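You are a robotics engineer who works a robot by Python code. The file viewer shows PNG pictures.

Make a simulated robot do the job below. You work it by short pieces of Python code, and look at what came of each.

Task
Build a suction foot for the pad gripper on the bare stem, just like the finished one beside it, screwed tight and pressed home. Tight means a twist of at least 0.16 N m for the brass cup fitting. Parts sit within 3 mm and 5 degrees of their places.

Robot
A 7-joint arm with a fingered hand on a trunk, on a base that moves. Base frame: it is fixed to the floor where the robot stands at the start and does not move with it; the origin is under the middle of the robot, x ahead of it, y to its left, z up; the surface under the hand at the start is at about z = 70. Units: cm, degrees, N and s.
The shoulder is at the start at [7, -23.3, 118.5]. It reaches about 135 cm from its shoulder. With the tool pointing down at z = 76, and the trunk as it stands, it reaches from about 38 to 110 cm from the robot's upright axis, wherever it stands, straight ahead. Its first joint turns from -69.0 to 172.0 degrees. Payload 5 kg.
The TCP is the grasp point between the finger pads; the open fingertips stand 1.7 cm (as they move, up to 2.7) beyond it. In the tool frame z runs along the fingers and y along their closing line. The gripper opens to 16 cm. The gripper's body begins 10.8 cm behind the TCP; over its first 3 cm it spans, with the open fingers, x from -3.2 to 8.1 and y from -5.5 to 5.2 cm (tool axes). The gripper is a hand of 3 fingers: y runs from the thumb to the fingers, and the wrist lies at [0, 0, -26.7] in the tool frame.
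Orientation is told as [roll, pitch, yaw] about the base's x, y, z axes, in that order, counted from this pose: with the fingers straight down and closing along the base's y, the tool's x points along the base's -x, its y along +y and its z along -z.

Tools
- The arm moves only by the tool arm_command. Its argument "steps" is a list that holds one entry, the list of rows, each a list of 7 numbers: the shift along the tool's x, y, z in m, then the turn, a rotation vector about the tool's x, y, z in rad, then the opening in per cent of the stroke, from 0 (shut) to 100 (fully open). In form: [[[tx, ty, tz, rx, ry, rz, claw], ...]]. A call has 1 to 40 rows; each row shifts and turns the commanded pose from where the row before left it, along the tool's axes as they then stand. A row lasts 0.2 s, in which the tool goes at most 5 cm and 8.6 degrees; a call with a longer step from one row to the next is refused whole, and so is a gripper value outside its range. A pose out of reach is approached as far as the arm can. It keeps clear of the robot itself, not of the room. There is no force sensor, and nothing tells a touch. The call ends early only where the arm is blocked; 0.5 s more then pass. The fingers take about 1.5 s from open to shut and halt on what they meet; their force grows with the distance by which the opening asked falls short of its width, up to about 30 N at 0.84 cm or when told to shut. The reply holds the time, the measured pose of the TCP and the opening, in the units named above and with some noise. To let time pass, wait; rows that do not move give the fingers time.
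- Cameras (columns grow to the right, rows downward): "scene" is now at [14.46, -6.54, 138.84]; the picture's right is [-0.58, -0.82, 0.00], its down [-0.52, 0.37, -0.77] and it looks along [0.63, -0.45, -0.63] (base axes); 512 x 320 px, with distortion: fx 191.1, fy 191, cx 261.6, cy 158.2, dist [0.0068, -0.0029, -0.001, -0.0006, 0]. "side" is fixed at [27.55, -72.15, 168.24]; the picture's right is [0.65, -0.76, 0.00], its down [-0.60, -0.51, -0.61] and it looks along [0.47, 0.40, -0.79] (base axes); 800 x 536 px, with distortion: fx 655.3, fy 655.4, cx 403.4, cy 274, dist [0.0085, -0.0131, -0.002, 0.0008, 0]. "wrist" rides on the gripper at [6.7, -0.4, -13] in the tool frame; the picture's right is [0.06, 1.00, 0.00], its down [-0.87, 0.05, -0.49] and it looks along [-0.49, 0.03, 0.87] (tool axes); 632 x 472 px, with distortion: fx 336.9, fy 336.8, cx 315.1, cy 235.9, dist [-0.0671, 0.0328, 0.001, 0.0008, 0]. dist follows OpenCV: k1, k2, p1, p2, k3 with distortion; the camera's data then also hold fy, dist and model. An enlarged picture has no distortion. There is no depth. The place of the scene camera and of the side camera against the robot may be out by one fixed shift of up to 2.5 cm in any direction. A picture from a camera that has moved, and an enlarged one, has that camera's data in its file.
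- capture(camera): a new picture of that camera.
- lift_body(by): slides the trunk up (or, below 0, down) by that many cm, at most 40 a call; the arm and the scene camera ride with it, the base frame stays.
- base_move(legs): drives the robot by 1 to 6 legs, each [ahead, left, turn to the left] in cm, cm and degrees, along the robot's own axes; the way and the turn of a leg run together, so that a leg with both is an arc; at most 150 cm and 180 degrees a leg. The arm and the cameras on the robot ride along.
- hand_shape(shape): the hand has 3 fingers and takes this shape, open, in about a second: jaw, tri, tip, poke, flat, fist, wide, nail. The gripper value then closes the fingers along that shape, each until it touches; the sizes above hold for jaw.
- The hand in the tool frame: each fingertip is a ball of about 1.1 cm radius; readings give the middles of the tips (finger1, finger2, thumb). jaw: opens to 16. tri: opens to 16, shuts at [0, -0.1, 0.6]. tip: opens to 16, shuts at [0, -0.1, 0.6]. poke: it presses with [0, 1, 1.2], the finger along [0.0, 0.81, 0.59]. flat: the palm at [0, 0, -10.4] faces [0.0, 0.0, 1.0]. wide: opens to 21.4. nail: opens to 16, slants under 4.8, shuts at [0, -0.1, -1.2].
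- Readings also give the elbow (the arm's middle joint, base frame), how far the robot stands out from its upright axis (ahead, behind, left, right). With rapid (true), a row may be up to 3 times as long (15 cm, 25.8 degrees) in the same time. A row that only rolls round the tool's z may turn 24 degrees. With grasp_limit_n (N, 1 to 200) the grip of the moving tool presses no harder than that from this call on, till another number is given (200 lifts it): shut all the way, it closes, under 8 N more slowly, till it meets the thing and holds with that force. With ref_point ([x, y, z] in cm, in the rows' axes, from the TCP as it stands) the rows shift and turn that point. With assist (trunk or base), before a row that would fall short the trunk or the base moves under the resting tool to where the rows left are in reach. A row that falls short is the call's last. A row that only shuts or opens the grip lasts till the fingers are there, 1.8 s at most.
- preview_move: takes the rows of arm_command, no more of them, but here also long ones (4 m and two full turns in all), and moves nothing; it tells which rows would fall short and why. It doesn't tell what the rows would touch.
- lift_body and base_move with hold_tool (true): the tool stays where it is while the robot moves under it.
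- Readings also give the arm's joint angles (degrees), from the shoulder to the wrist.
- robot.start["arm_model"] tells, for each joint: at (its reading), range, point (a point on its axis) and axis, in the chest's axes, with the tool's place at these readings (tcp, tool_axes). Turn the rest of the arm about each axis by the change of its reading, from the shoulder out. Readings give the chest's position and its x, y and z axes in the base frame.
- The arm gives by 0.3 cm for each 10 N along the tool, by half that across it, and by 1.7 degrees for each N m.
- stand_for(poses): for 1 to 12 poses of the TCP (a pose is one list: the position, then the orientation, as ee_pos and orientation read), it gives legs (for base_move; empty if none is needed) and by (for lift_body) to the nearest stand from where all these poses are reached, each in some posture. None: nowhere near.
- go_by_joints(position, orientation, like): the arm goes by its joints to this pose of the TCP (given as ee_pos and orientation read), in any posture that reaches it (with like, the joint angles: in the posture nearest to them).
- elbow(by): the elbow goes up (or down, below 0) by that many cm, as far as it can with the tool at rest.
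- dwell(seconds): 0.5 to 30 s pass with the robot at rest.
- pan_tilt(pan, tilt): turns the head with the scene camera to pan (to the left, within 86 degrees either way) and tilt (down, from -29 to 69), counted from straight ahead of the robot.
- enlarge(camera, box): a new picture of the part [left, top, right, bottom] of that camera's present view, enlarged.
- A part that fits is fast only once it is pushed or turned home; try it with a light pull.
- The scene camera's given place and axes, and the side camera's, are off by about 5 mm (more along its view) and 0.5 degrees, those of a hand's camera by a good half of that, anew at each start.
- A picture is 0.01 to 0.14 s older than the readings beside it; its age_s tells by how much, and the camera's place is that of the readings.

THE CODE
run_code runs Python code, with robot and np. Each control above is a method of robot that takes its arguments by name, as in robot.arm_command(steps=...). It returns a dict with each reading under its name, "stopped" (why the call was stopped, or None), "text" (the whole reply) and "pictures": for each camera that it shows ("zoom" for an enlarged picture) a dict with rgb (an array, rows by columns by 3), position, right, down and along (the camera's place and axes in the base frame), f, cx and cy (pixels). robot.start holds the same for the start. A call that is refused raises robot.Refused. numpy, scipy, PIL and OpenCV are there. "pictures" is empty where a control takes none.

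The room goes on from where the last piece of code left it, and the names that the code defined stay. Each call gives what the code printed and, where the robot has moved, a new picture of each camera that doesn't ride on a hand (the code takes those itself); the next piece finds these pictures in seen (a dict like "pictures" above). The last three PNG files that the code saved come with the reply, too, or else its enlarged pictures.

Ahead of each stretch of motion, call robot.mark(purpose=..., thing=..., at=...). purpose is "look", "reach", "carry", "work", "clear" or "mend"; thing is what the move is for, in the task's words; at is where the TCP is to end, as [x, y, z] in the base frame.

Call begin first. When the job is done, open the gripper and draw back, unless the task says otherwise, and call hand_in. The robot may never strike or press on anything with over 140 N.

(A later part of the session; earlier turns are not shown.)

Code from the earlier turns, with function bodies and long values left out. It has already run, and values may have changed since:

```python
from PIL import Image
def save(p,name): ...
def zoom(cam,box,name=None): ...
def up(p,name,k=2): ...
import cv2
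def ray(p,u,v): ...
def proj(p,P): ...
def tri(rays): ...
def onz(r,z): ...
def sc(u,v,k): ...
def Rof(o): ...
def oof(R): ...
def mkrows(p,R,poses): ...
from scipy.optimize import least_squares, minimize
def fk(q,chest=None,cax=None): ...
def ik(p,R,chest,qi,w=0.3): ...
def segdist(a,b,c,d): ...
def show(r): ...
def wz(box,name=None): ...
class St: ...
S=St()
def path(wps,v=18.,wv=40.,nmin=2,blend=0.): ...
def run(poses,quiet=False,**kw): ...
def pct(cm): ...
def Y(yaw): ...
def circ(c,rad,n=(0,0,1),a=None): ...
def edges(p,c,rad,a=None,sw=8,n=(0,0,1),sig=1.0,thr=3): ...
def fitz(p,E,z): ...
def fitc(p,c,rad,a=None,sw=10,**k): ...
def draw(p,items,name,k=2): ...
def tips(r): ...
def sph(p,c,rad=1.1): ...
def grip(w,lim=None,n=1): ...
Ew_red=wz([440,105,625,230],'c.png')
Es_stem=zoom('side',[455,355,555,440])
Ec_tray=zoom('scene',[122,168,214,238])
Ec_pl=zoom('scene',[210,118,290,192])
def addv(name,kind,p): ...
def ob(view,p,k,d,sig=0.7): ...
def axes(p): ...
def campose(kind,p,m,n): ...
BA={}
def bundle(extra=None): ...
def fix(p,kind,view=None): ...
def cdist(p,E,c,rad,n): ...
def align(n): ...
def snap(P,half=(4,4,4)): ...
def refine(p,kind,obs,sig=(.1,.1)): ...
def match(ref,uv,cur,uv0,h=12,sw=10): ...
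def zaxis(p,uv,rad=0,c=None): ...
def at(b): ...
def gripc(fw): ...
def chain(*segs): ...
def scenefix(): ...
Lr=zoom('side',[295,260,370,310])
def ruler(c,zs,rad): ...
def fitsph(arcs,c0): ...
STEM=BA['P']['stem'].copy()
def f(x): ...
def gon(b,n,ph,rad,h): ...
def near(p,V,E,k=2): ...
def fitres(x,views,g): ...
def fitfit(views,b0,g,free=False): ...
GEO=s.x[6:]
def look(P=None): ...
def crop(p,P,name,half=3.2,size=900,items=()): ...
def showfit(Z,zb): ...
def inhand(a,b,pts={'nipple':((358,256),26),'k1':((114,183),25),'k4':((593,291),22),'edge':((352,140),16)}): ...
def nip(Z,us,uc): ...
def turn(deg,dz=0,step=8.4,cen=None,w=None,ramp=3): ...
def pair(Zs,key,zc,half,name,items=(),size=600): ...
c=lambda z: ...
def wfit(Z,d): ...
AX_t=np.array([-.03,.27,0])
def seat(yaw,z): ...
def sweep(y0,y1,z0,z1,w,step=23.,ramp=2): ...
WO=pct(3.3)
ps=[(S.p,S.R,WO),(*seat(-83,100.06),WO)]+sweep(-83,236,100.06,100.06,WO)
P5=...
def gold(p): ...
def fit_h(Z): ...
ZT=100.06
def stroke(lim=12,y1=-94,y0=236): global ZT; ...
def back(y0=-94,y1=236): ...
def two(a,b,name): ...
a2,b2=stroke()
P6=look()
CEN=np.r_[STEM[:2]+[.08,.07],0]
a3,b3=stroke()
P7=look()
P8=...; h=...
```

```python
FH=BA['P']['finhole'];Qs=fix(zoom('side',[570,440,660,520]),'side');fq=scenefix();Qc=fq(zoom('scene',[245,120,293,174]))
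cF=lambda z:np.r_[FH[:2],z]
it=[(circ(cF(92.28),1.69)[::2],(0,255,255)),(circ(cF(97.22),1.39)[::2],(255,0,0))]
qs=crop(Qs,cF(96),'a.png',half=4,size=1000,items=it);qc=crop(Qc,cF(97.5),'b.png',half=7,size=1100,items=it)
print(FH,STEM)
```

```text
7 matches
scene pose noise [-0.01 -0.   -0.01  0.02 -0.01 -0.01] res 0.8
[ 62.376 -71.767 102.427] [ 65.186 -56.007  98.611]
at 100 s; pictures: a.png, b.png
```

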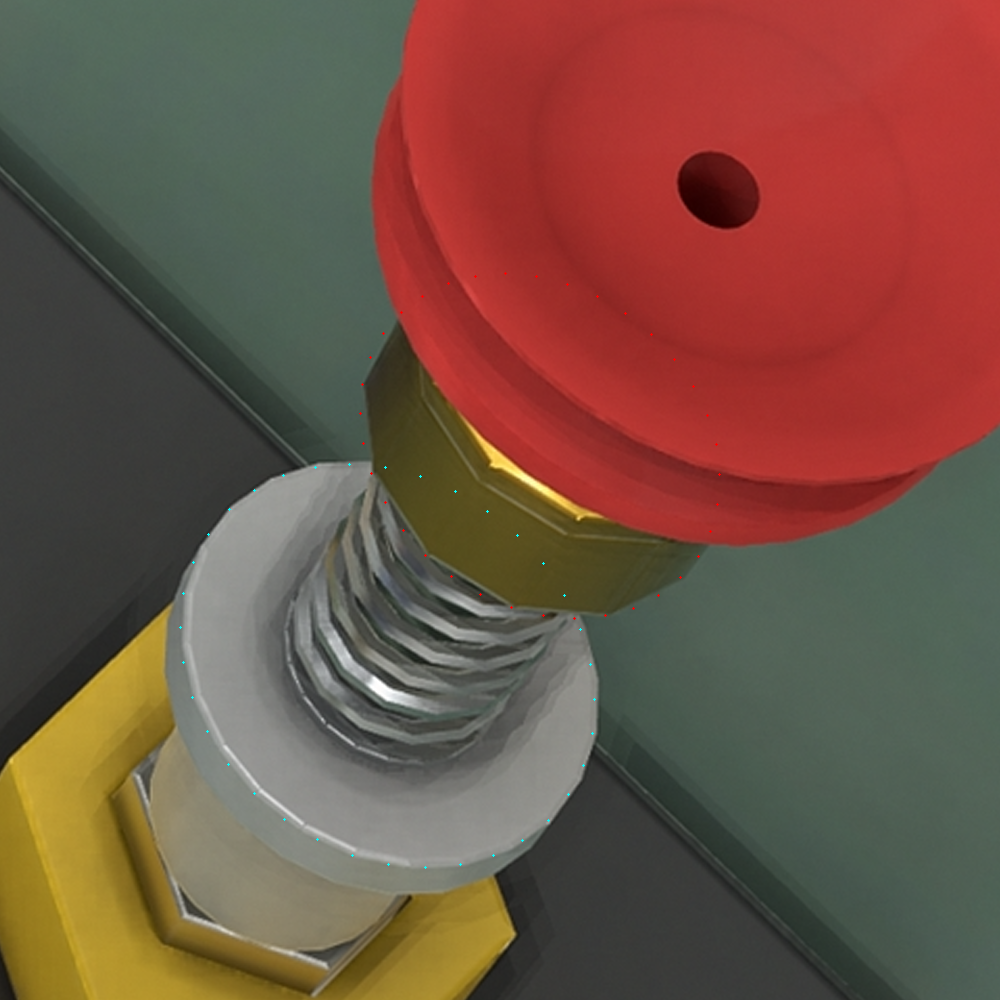

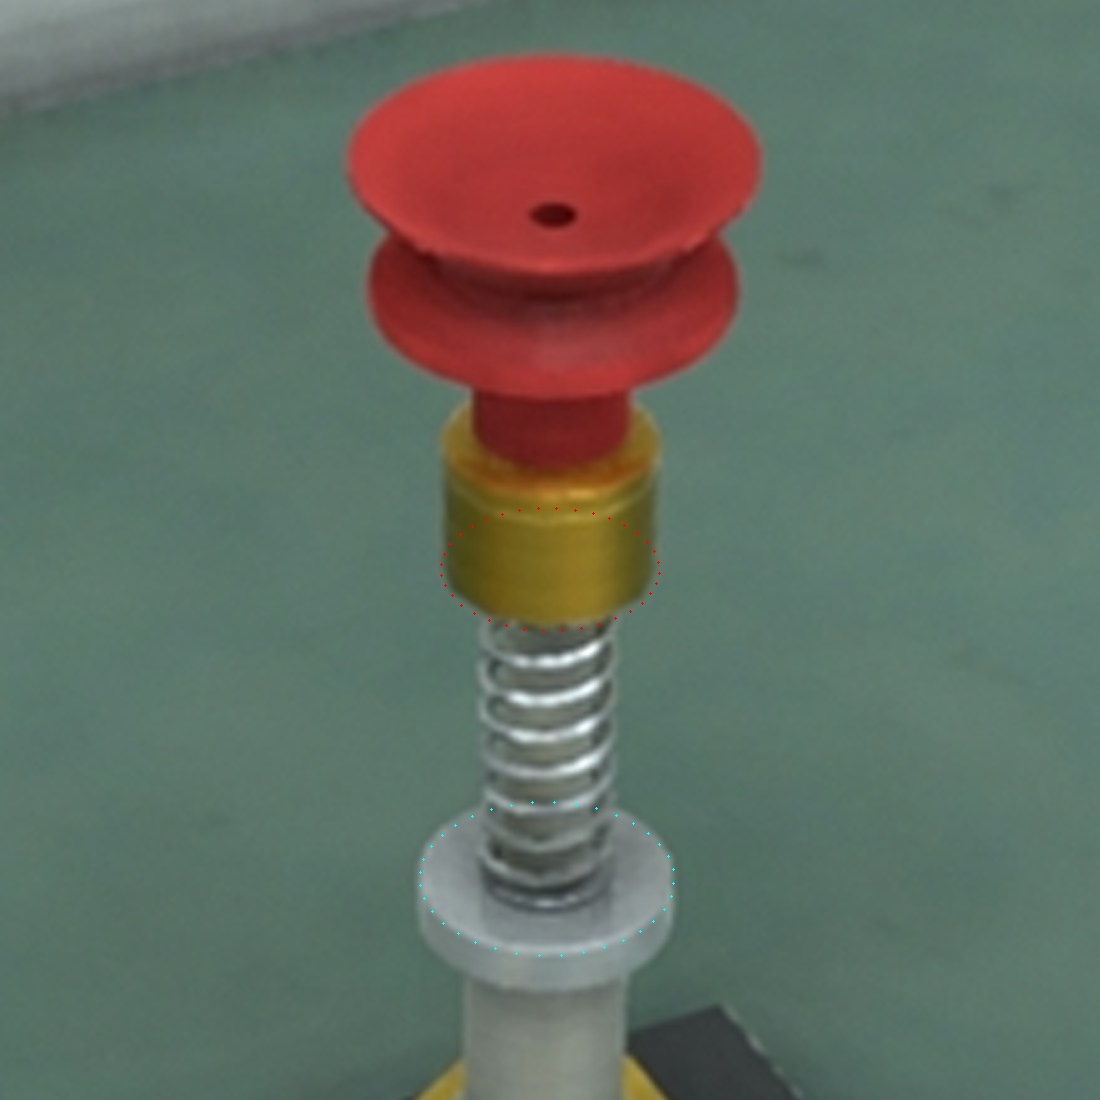

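```python
CEN=np.r_[STEM[:2]+[.10,.06],0]
def phase(p):
    """phase of the twelve-sided top in the hand, from its silhouette on the far side"""
    m=gold(p).astype(np.uint8);m=cv2.morphologyEx(m,cv2.MORPH_OPEN,np.ones((3,3)))
    return m
T_log=[]
def piece(y0,y1,step=21):
    global ZT
    z1=ZT-.15*(y0-y1)/360
    robot.mark(purpose='work',thing='brass cup fitting',at=list(map(float,seat(y1,z1)[0])))
    r=run(sweep(y0,y1,ZT,z1,0,step=step));ZT=z1
    z=wz([270,180,380,262]);full=robot.capture(camera='wrist')['pictures']['wrist'];T_log.append((y1,r,z,full,wz([200,150,420,315])));return z
robot.mark(purpose='work',thing='brass cup fitting',at=list(map(float,S.p)))
r=run([(S.p,S.R,0)],grasp_limit_n=15);t0=wz([270,180,380,262]);T_log.append((236,r,t0,robot.capture(camera='wrist')['pictures']['wrist'],wz([200,150,420,315])))
t1=piece(236,36);two(t0,t1,'a.png')
```

```text
{'t': 101.8, 'stopped': None, 'ee_pos': [64.89, -55.81, 99.44], 'orientation': [0.0, 0.1, -124.0], 'width': 1.82, 'fingertips': [[1.46, 1.91, 0.59], [-1.53, 1.9, 0.58], [0.02, -1.79, 0.45]], 'joint angles': [137.6, 40.5, -132.4, 121.4, -65.4, 24.9, -163.1]}
cmd [ 65.06 -55.76  99.65] [   0.    0. -124.] err [-0.17 -0.05 -0.21] pics []
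{'t': 104.7, 'stopped': None, 'ee_pos': [65.26, -56.3, 99.43], 'orientation': [0.0, -0.1, 36.0], 'width': 1.64, 'fingertips': [[1.56, 1.54, 0.47], [-1.49, 2.15, 0.65], [0.02, -1.79, 0.45]], 'joint angles': [129.8, 44.8, -120.9, 120.4, -75.2, 22.4, 34.9]}
cmd [ 65.42 -56.18  99.56] [ 0.  0. 36.] err [-0.16 -0.12 -0.13] pics []
at 105 s; pictures: scene, side, a.png
```

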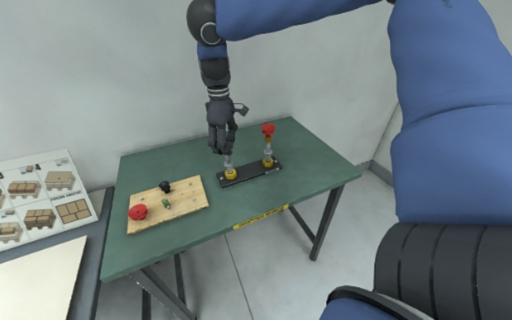

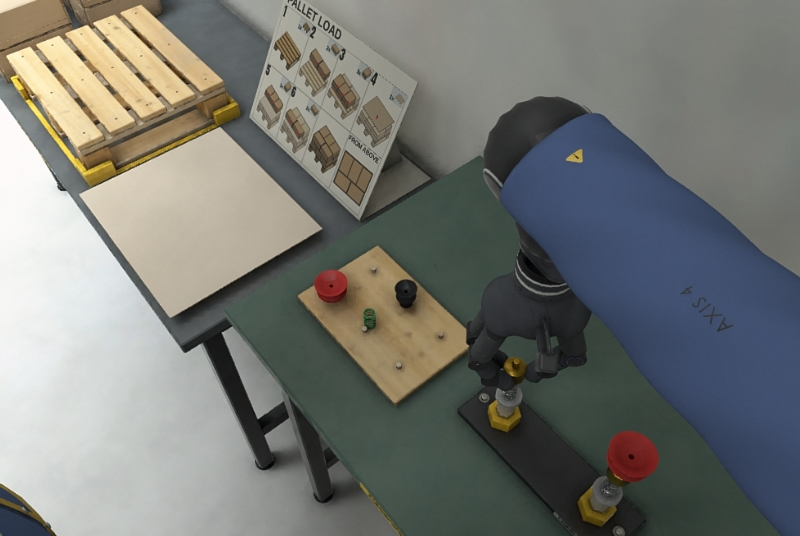

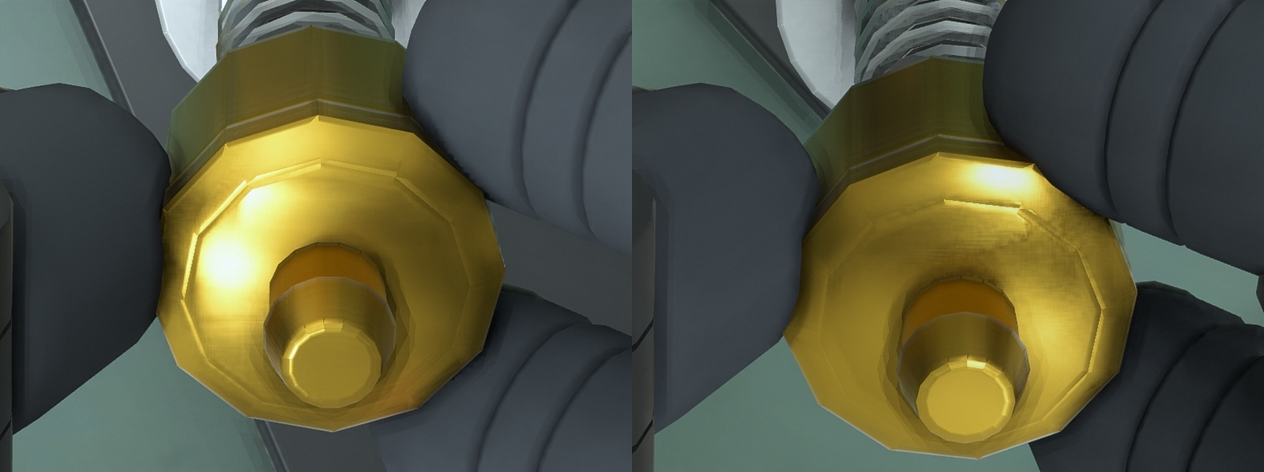

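```python
P9=look();fit_h(P9);showfit(P9,97.3)
two(T_log[0][4],T_log[1][4],'a.png')
for y,rr,z,full,w in T_log:
    f_=fix(full,'wrist');print(y,rr['orientation'],rr['joint angles'],np.degrees(np.arctan2(full['right'][1],full['right'][0])))
```

```text
7 matches
scene pose noise [-0.   -0.   -0.01  0.01 -0.    0.  ] res 1.0
fitting bottom z 97.587 lateral px 24.7 q 0.89
236 [0.0, 0.1, -124.0] [137.6, 40.5, -132.4, 121.4, -65.4, 24.9, -163.1] -30.326966432132643
36 [0.0, -0.1, 36.0] [129.8, 44.8, -120.9, 120.4, -75.2, 22.4, 34.9] 129.55025642043182
at 105 s; pictures: b.png, c.png, a.png
```

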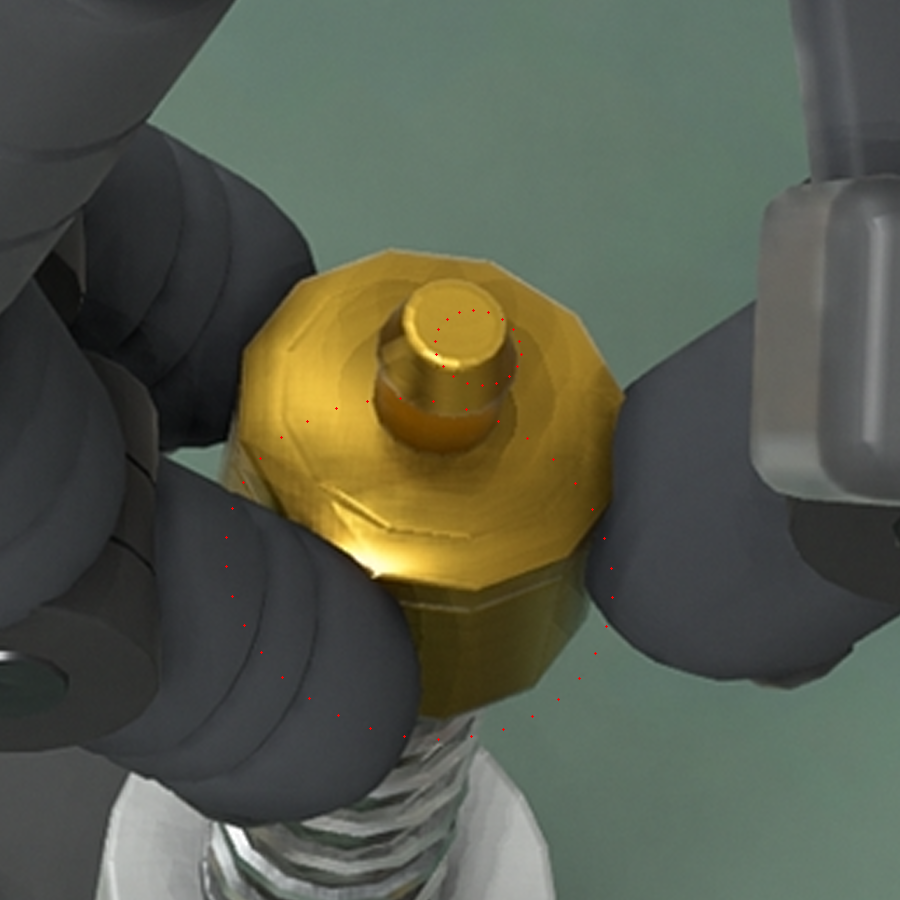

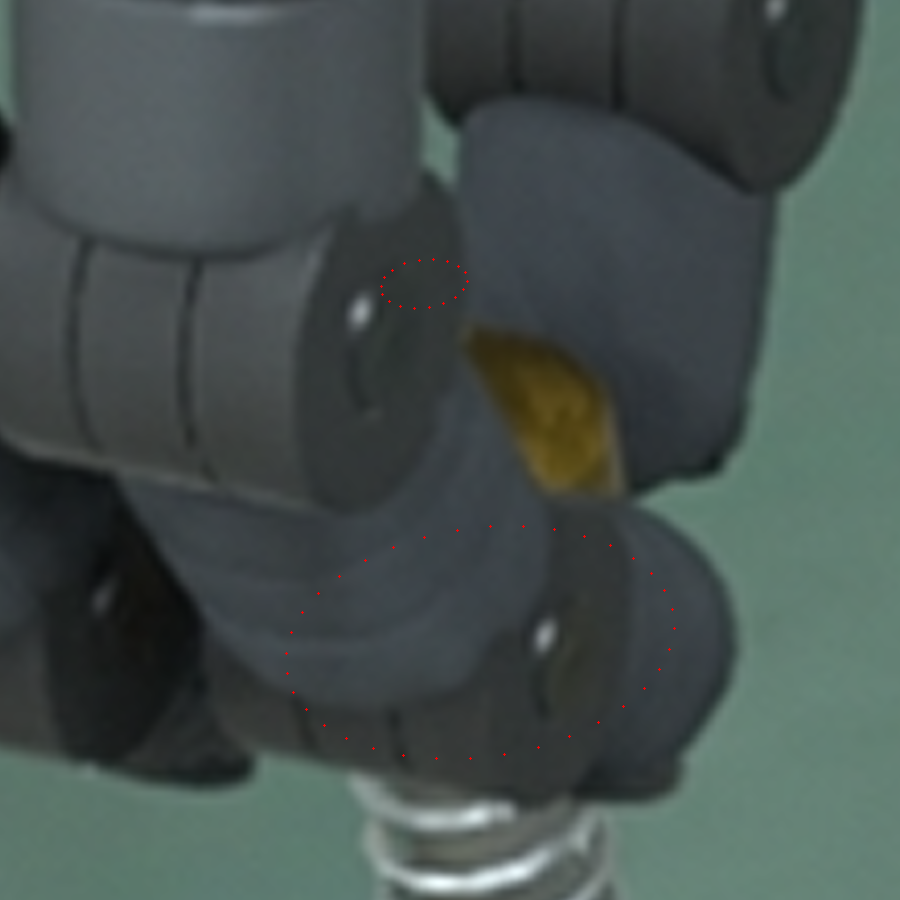

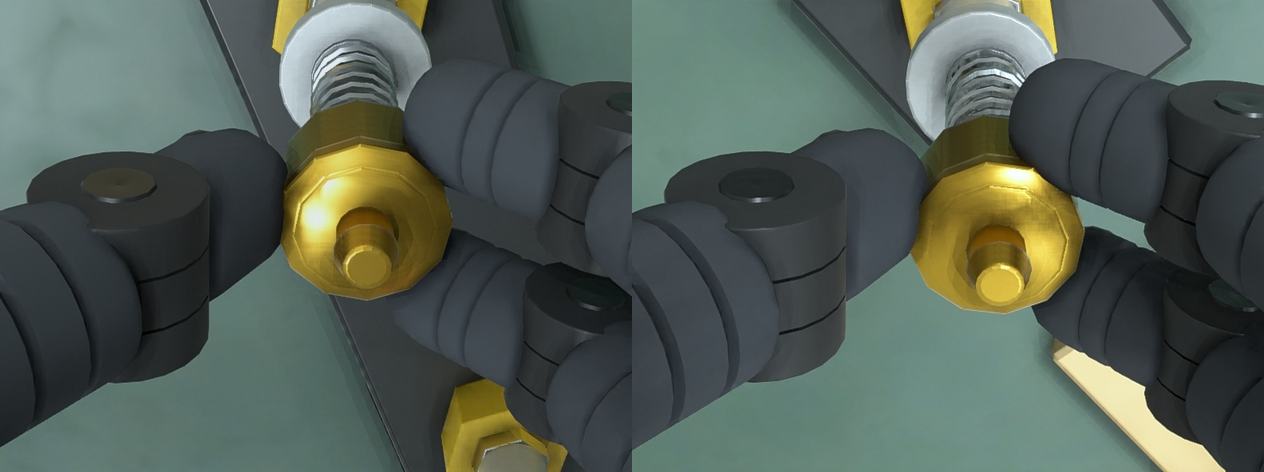

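```python
def sidephase(Z,show=None):
    """turn of the fitting (mod 30) from the top ring's outline in the side camera"""
    q=crop(Z['fs'],np.r_[STEM[:2],99],None);m=gold(q)|(q['rgb'].min(2)>200)
    m=cv2.morphologyEx(m.astype(np.uint8),cv2.MORPH_OPEN,np.ones((3,3)))
    cs,_=cv2.findContours(m,cv2.RETR_EXTERNAL,cv2.CHAIN_APPROX_NONE);C=max(cs,key=cv2.contourArea)[:,0,:].astype(float)
    X=np.array([onz(ray(q,*e),97.32+GEO[2])[:2] for e in C[::2]]);d=X-STEM[:2];ang=np.degrees(np.arctan2(d[:,1],d[:,0]))
    sel=(ang>-50)&(ang<85)&(abs(np.linalg.norm(d,axis=1)-1.38)<.4);X=X[sel]
    def f(t):
        d=X-t[:2];a=(np.degrees(np.arctan2(d[:,1],d[:,0]))-t[2])%30-15
        return np.linalg.norm(d,axis=1)*np.cos(np.radians(a))-t[3]
    s=min((least_squares(f,[*STEM[:2],ph,1.35],loss='cauchy',f_scale=.01) for ph in range(0,30,5)),key=lambda s:s.cost)
    print('centre off',(s.x[:2]-STEM[:2]).round(2),'phase %.1f'%(s.x[2]%30),'apothem %.3f'%s.x[3],'res %.4f'%np.median(abs(s.fun)))
for Z in (P5,P6,P7,P8,P9): sidephase(Z)
robot.mark(purpose='work',thing='brass cup fitting',at=list(map(float,S.p)))
r=run([(S.p,S.R,pct(3.0))]);P10=look();fit_h(P10);sidephase(P10);showfit(P10,97.3)
```

```text
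centre off [0.25 0.12] phase 22.5 apothem 1.355 res 0.0019
centre off [0.17 0.08] phase 23.6 apothem 1.352 res 0.0017
centre off [0.1  0.05] phase 27.1 apothem 1.350 res 0.0020
centre off [0.03 0.01] phase 5.7 apothem 1.346 res 0.0019
centre off [0.04 0.2 ] phase 17.3 apothem 1.354 res 0.0029
{'t': 106.0, 'stopped': None, 'ee_pos': [65.23, -56.25, 99.6], 'orientation': [-0.1, -0.2, 36.0], 'width': 2.91, 'fingertips': [[1.43, 2.5, 0.65], [-1.49, 2.55, 0.67], [0.04, -2.7, 0.49]], 'joint angles': [129.8, 44.8, -120.9, 120.3, -75.3, 22.4, 34.9]}
cmd [ 65.42 -56.18  99.56] [ 0.  0. 36.] err [-0.19 -0.07  0.04] pics []
7 matches
scene pose noise [-0.   -0.   -0.01  0.02 -0.01 -0.  ] res 1.2
fitting bottom z 97.302 lateral px -3.4 q 0.95
centre off [-0.03 -0.01] phase 18.3 apothem 1.345 res 0.0018
at 106 s; pictures: scene, side, b.png, c.png, a.png
```

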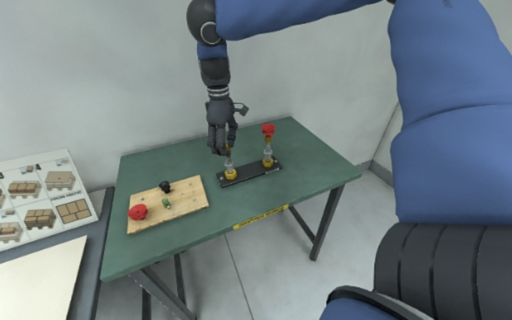

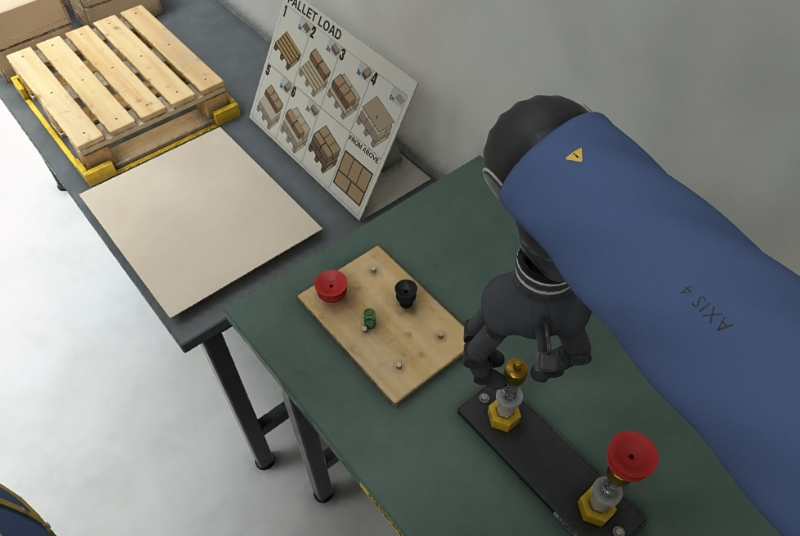

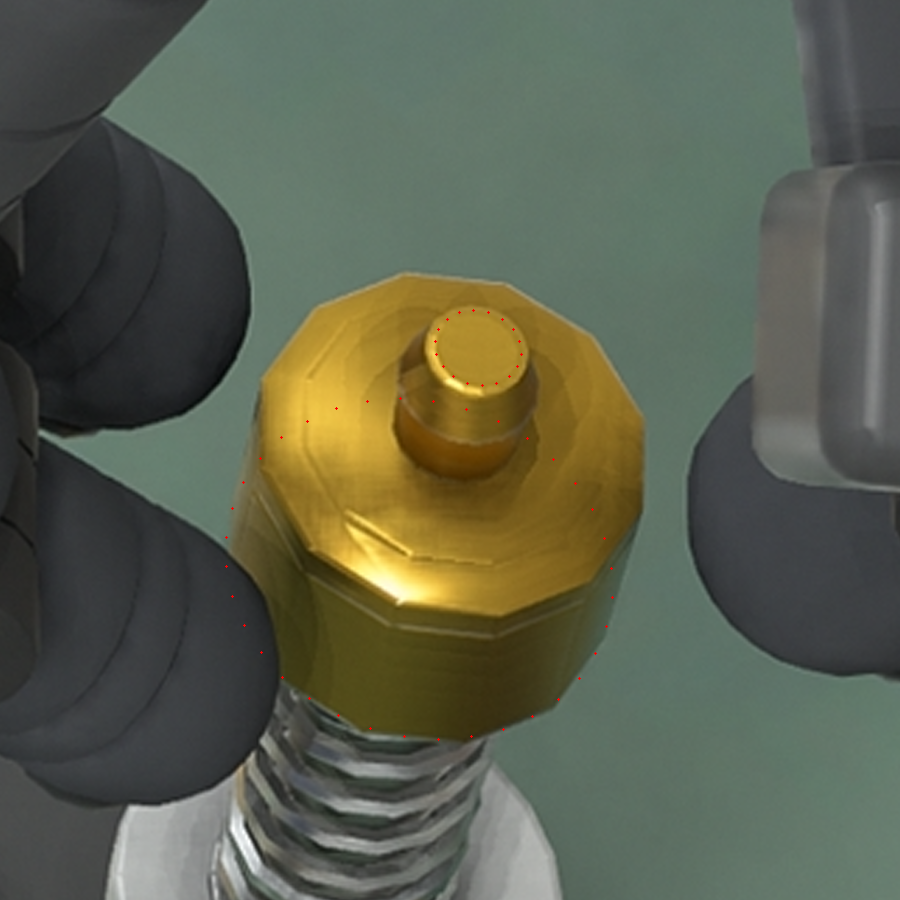

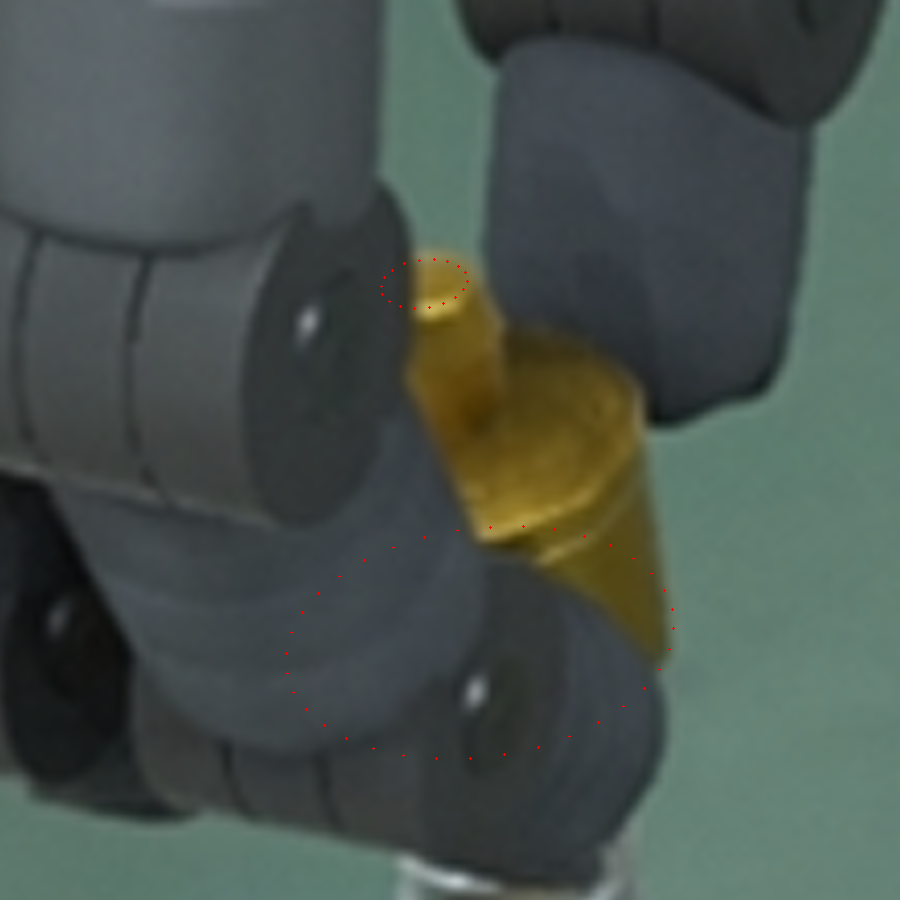

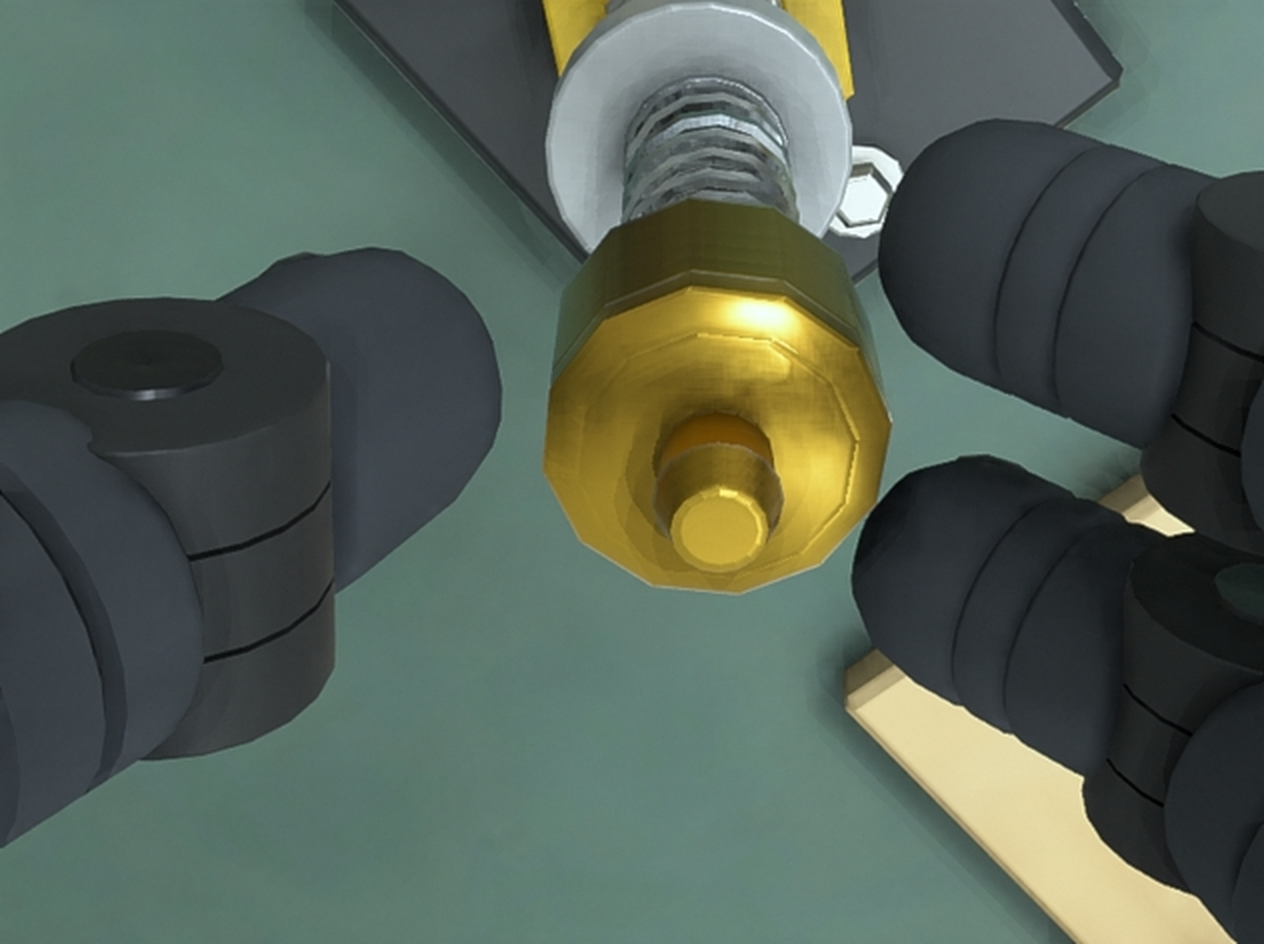

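```python
WG=pct(1.1)
robot.mark(purpose='work',thing='brass cup fitting',at=list(map(float,seat(16,99.35)[0])))
r=run([(S.p,S.R,WG)],grasp_limit_n=24);u0=wz([270,180,380,262]);Z=look();sidephase(Z)
ZT=99.36
r=run([(*seat(36,99.46),WG)]+sweep(36,16,99.4,ZT,WG,step=6,ramp=1));u1=wz([270,180,380,262]);P11=look();sidephase(P11);showfit(P11,97.3);two(u0,u1,'a.png')
```

```text
{'t': 107.3, 'stopped': None, 'ee_pos': [65.26, -56.24, 99.47], 'orientation': [0.0, -0.2, 36.0], 'width': 1.78, 'fingertips': [[1.51, 1.76, 0.51], [-1.56, 1.79, 0.54], [0.03, -1.76, 0.37]], 'joint angles': [129.7, 44.8, -120.9, 120.3, -75.2, 22.4, 34.9]}
cmd [ 65.42 -56.18  99.56] [ 0.  0. 36.] err [-0.16 -0.06 -0.09] pics []
7 matches
scene pose noise [-0.01  0.01 -0.    0.01 -0.   -0.  ] res 1.1
centre off [-0.09  0.12] phase 17.6 apothem 1.346 res 0.0026
{'t': 109.0, 'stopped': None, 'ee_pos': [65.17, -56.17, 99.47], 'orientation': [0.2, 0.1, 16.9], 'width': 1.71, 'fingertips': [[1.52, 1.59, 0.5], [-1.56, 1.79, 0.54], [0.04, -1.88, 0.4]], 'joint angles': [131.6, 44.0, -123.9, 120.5, -72.8, 23.0, 54.2]}
cmd [ 65.33 -56.21  99.36] [ 0.  0. 16.] err [-0.16  0.04  0.11] pics []
7 matches
scene pose noise [-0.01 -0.01 -0.01  0.02 -0.01  0.  ] res 1.3
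centre off [0.29 1.26] phase 7.3 apothem 0.126 res 0.0437
at 109 s; pictures: scene, side, b.png, c.png, a.png
```

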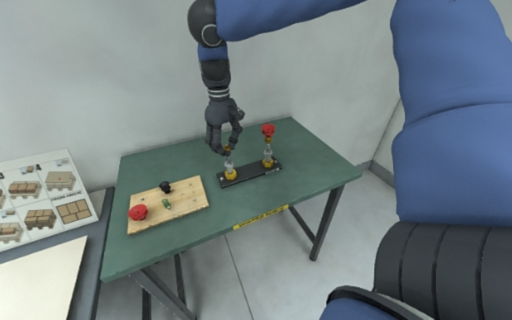

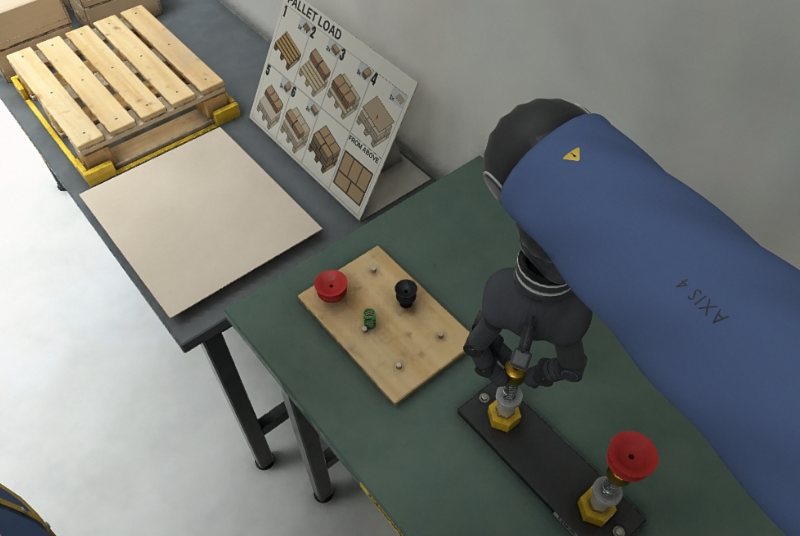

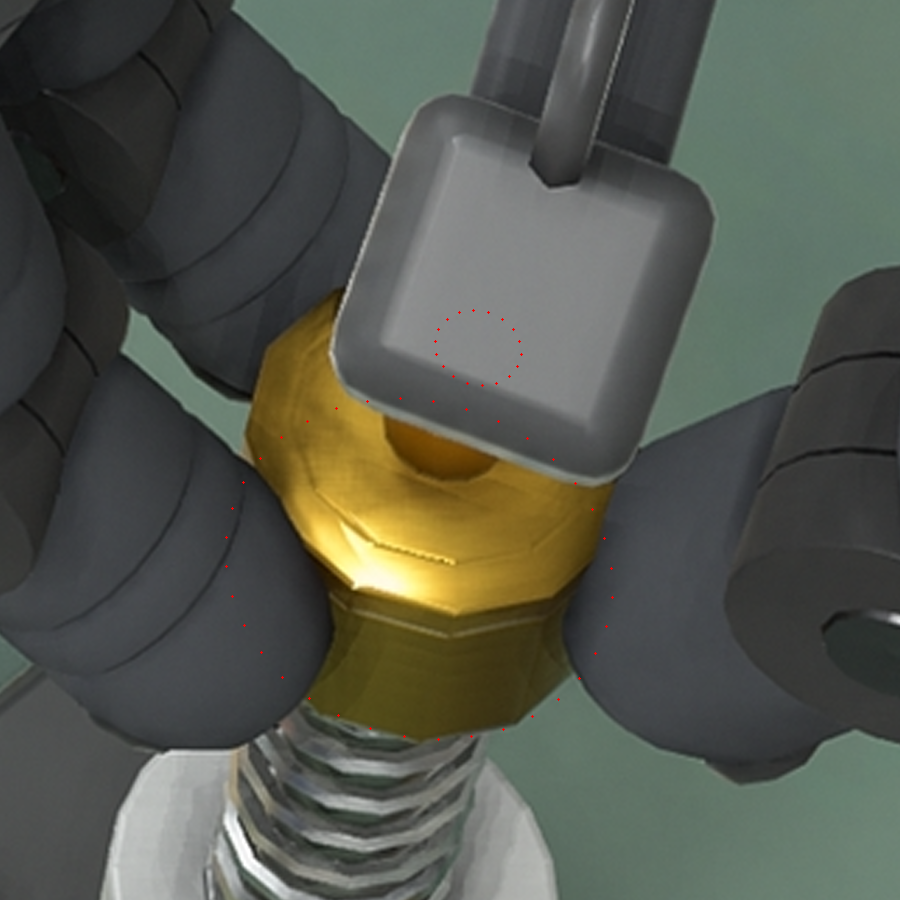

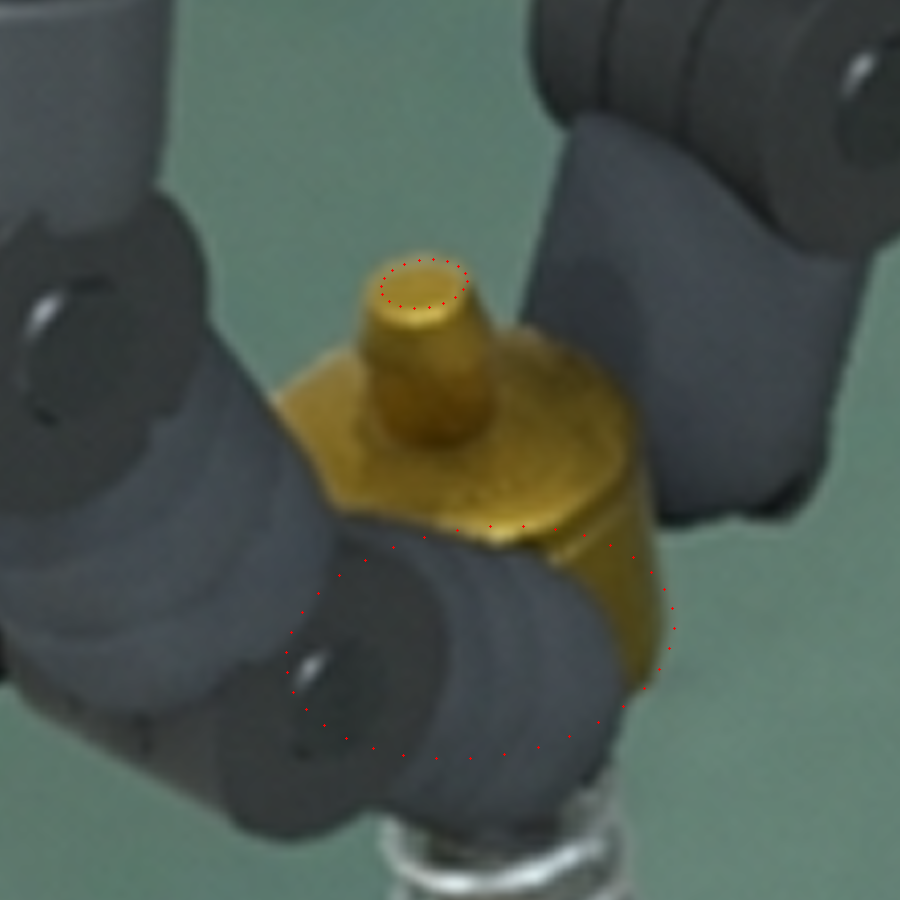

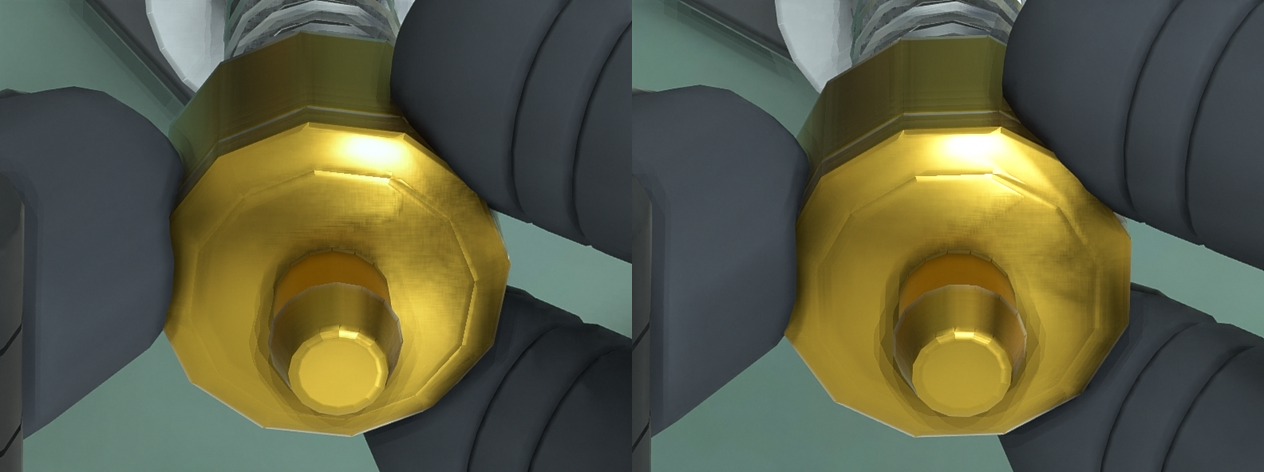

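```python
for Z in (P10,P11):
    p=Z['wrist_full'];print('cam yaw',np.degrees(np.arctan2(p['right'][1],p['right'][0]))-93.6,oof(Z['cmd'][1]).round(1))
V1=zoom('side',[470,385,540,440]);V1s=scenefix()(zoom('scene',[210,140,258,190]))
a=crop(fix(V1,'side'),c(88.5),None,half=3.5,size=600);b=crop(fix(Es_stem,'side'),c(88.5),None,half=3.5,size=600);two(a,b,'a.png')
a=crop(V1s,c(89),None,half=4,size=600);b=crop(fix(Ec_pl,'scene','cE'),c(89),None,half=4,size=600);two(a,b,'b.png')
two(P10['w1'],P11['w1'],'c.png')
```

```text
cam yaw 35.88572805960709 [ 0.  0. 36.]
cam yaw 16.81924856203119 [ 0.  0. 16.]
7 matches
scene pose noise [-0.01 -0.01 -0.01  0.02 -0.01  0.  ] res 1.3
at 109 s; pictures: a.png, b.png, c.png
```

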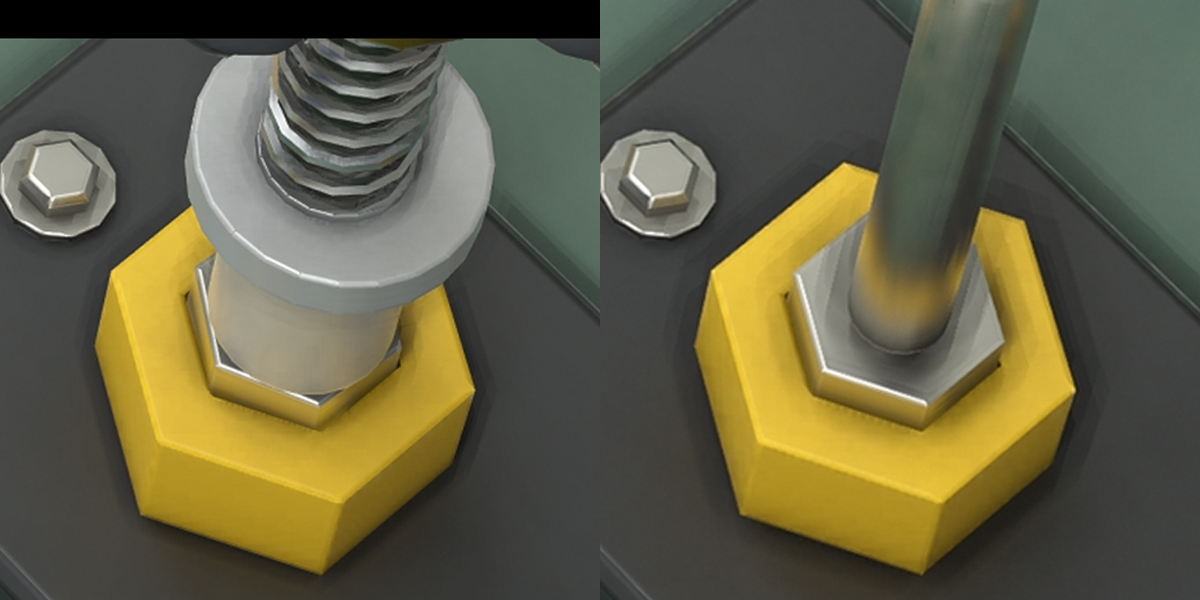

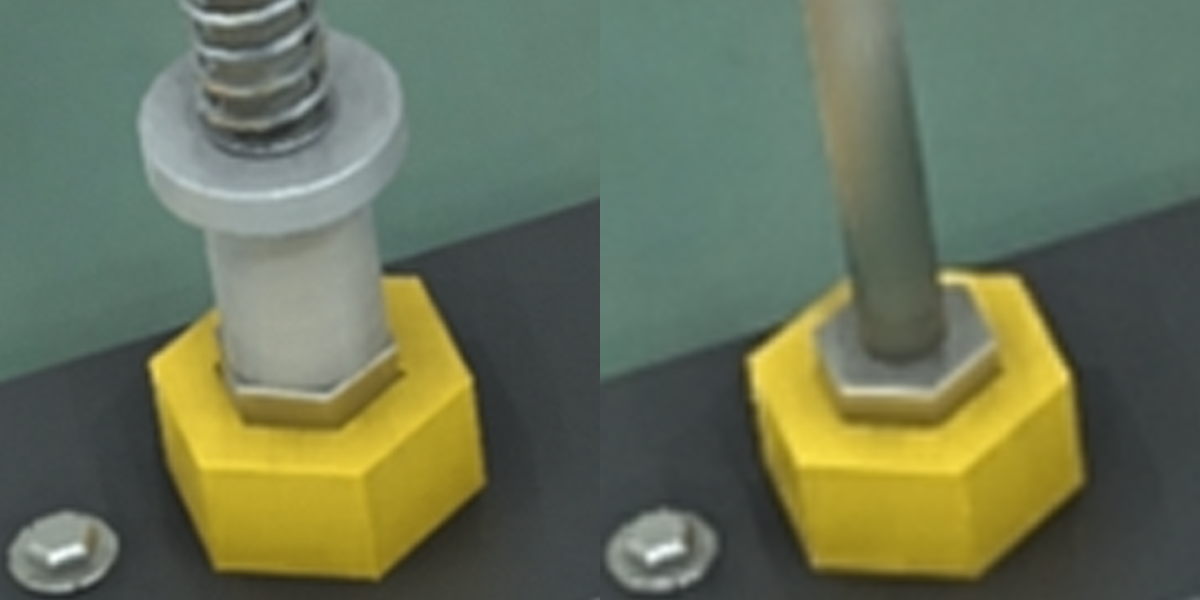

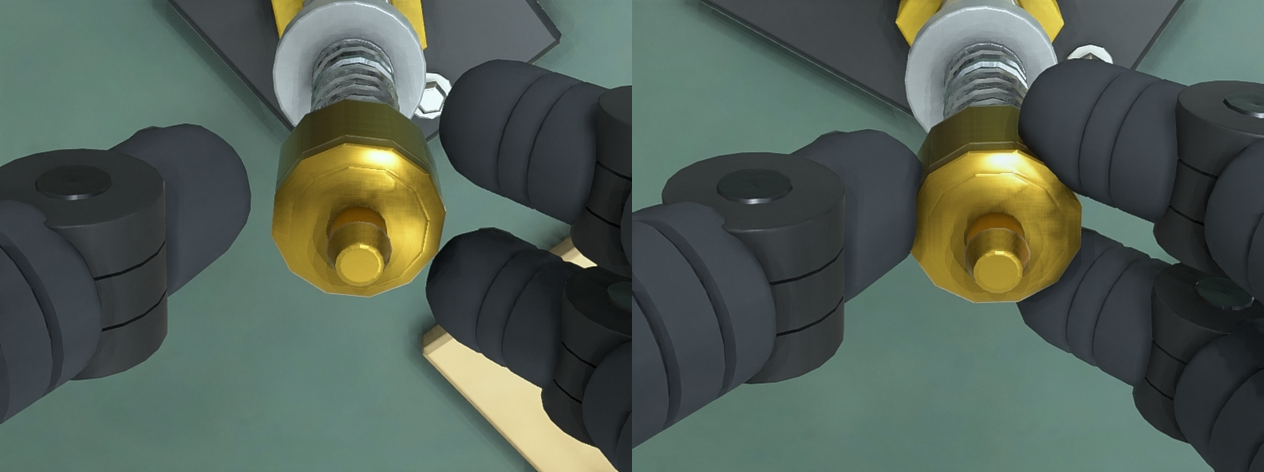

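```python
RH=BA['P']['redhole'];print(RH,FH)
cR=lambda z:np.r_[RH[:2],z]
fr=fix(Lr,'side');fwr=fix(Ew_red,'wrist','wE');fcr=fix(Ec_tray,'scene','cE')
# rim and bellows circles on the tray cup
def fitring(views,c0,rad):
    x=np.r_[c0,rad]
    for sw in (8,4):
        Es=[(p,edges(p,x[:3],x[3],a=a,sw=sw*k)) for p,a,k in views]
        s=least_squares(lambda t:np.concatenate([cdist(p,E,t[:3],t[3],(0,0,1)) for p,E in Es]),x,loss='soft_l1',f_scale=.02);x=s.x
    return x,np.median(abs(s.fun))
print('rim',fitring([(fr,np.arange(-60,100,6),1.5),(fwr,np.arange(0,180,6),1),(fcr,np.arange(-70,90,6),.5)],cR(89.6),2.5))
print('bellows',fitring([(fr,np.arange(170,250,5),1.5),(fwr,np.arange(220,290,5),1),(fcr,np.arange(120,230,6),.5)],cR(87.8),2.3))
it=lambda cc,z0:[(circ(cc(z0+3.85),2.5)[::2],(0,255,255)),(circ(cc(z0+2.0),2.3)[::2],(255,255,0)),(circ(cc(z0+2.9),1.5)[::2],(255,255,255)),(circ(cc(z0),1.0)[::3],(0,255,0))]
crop(Qc,cF(101.3),'a.png',half=3.5,size=900,items=it(cF,99.4));crop(fcr,cR(87.8),'b.png',half=4,size=900,items=it(cR,85.8));crop(fwr,cR(87.8),'c.png',half=4.5,size=900,items=it(cR,85.8));
```

```text
[ 64.658 -24.414  88.764] [ 62.376 -71.767 102.427]
rim (array([ 64.675, -24.404,  89.537,   2.493]), np.float64(0.003721618406620839))
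bellows (array([ 64.655, -24.434,  87.592,   2.266]), np.float64(0.006182249396025623))
at 109 s; pictures: a.png, b.png, c.png
```

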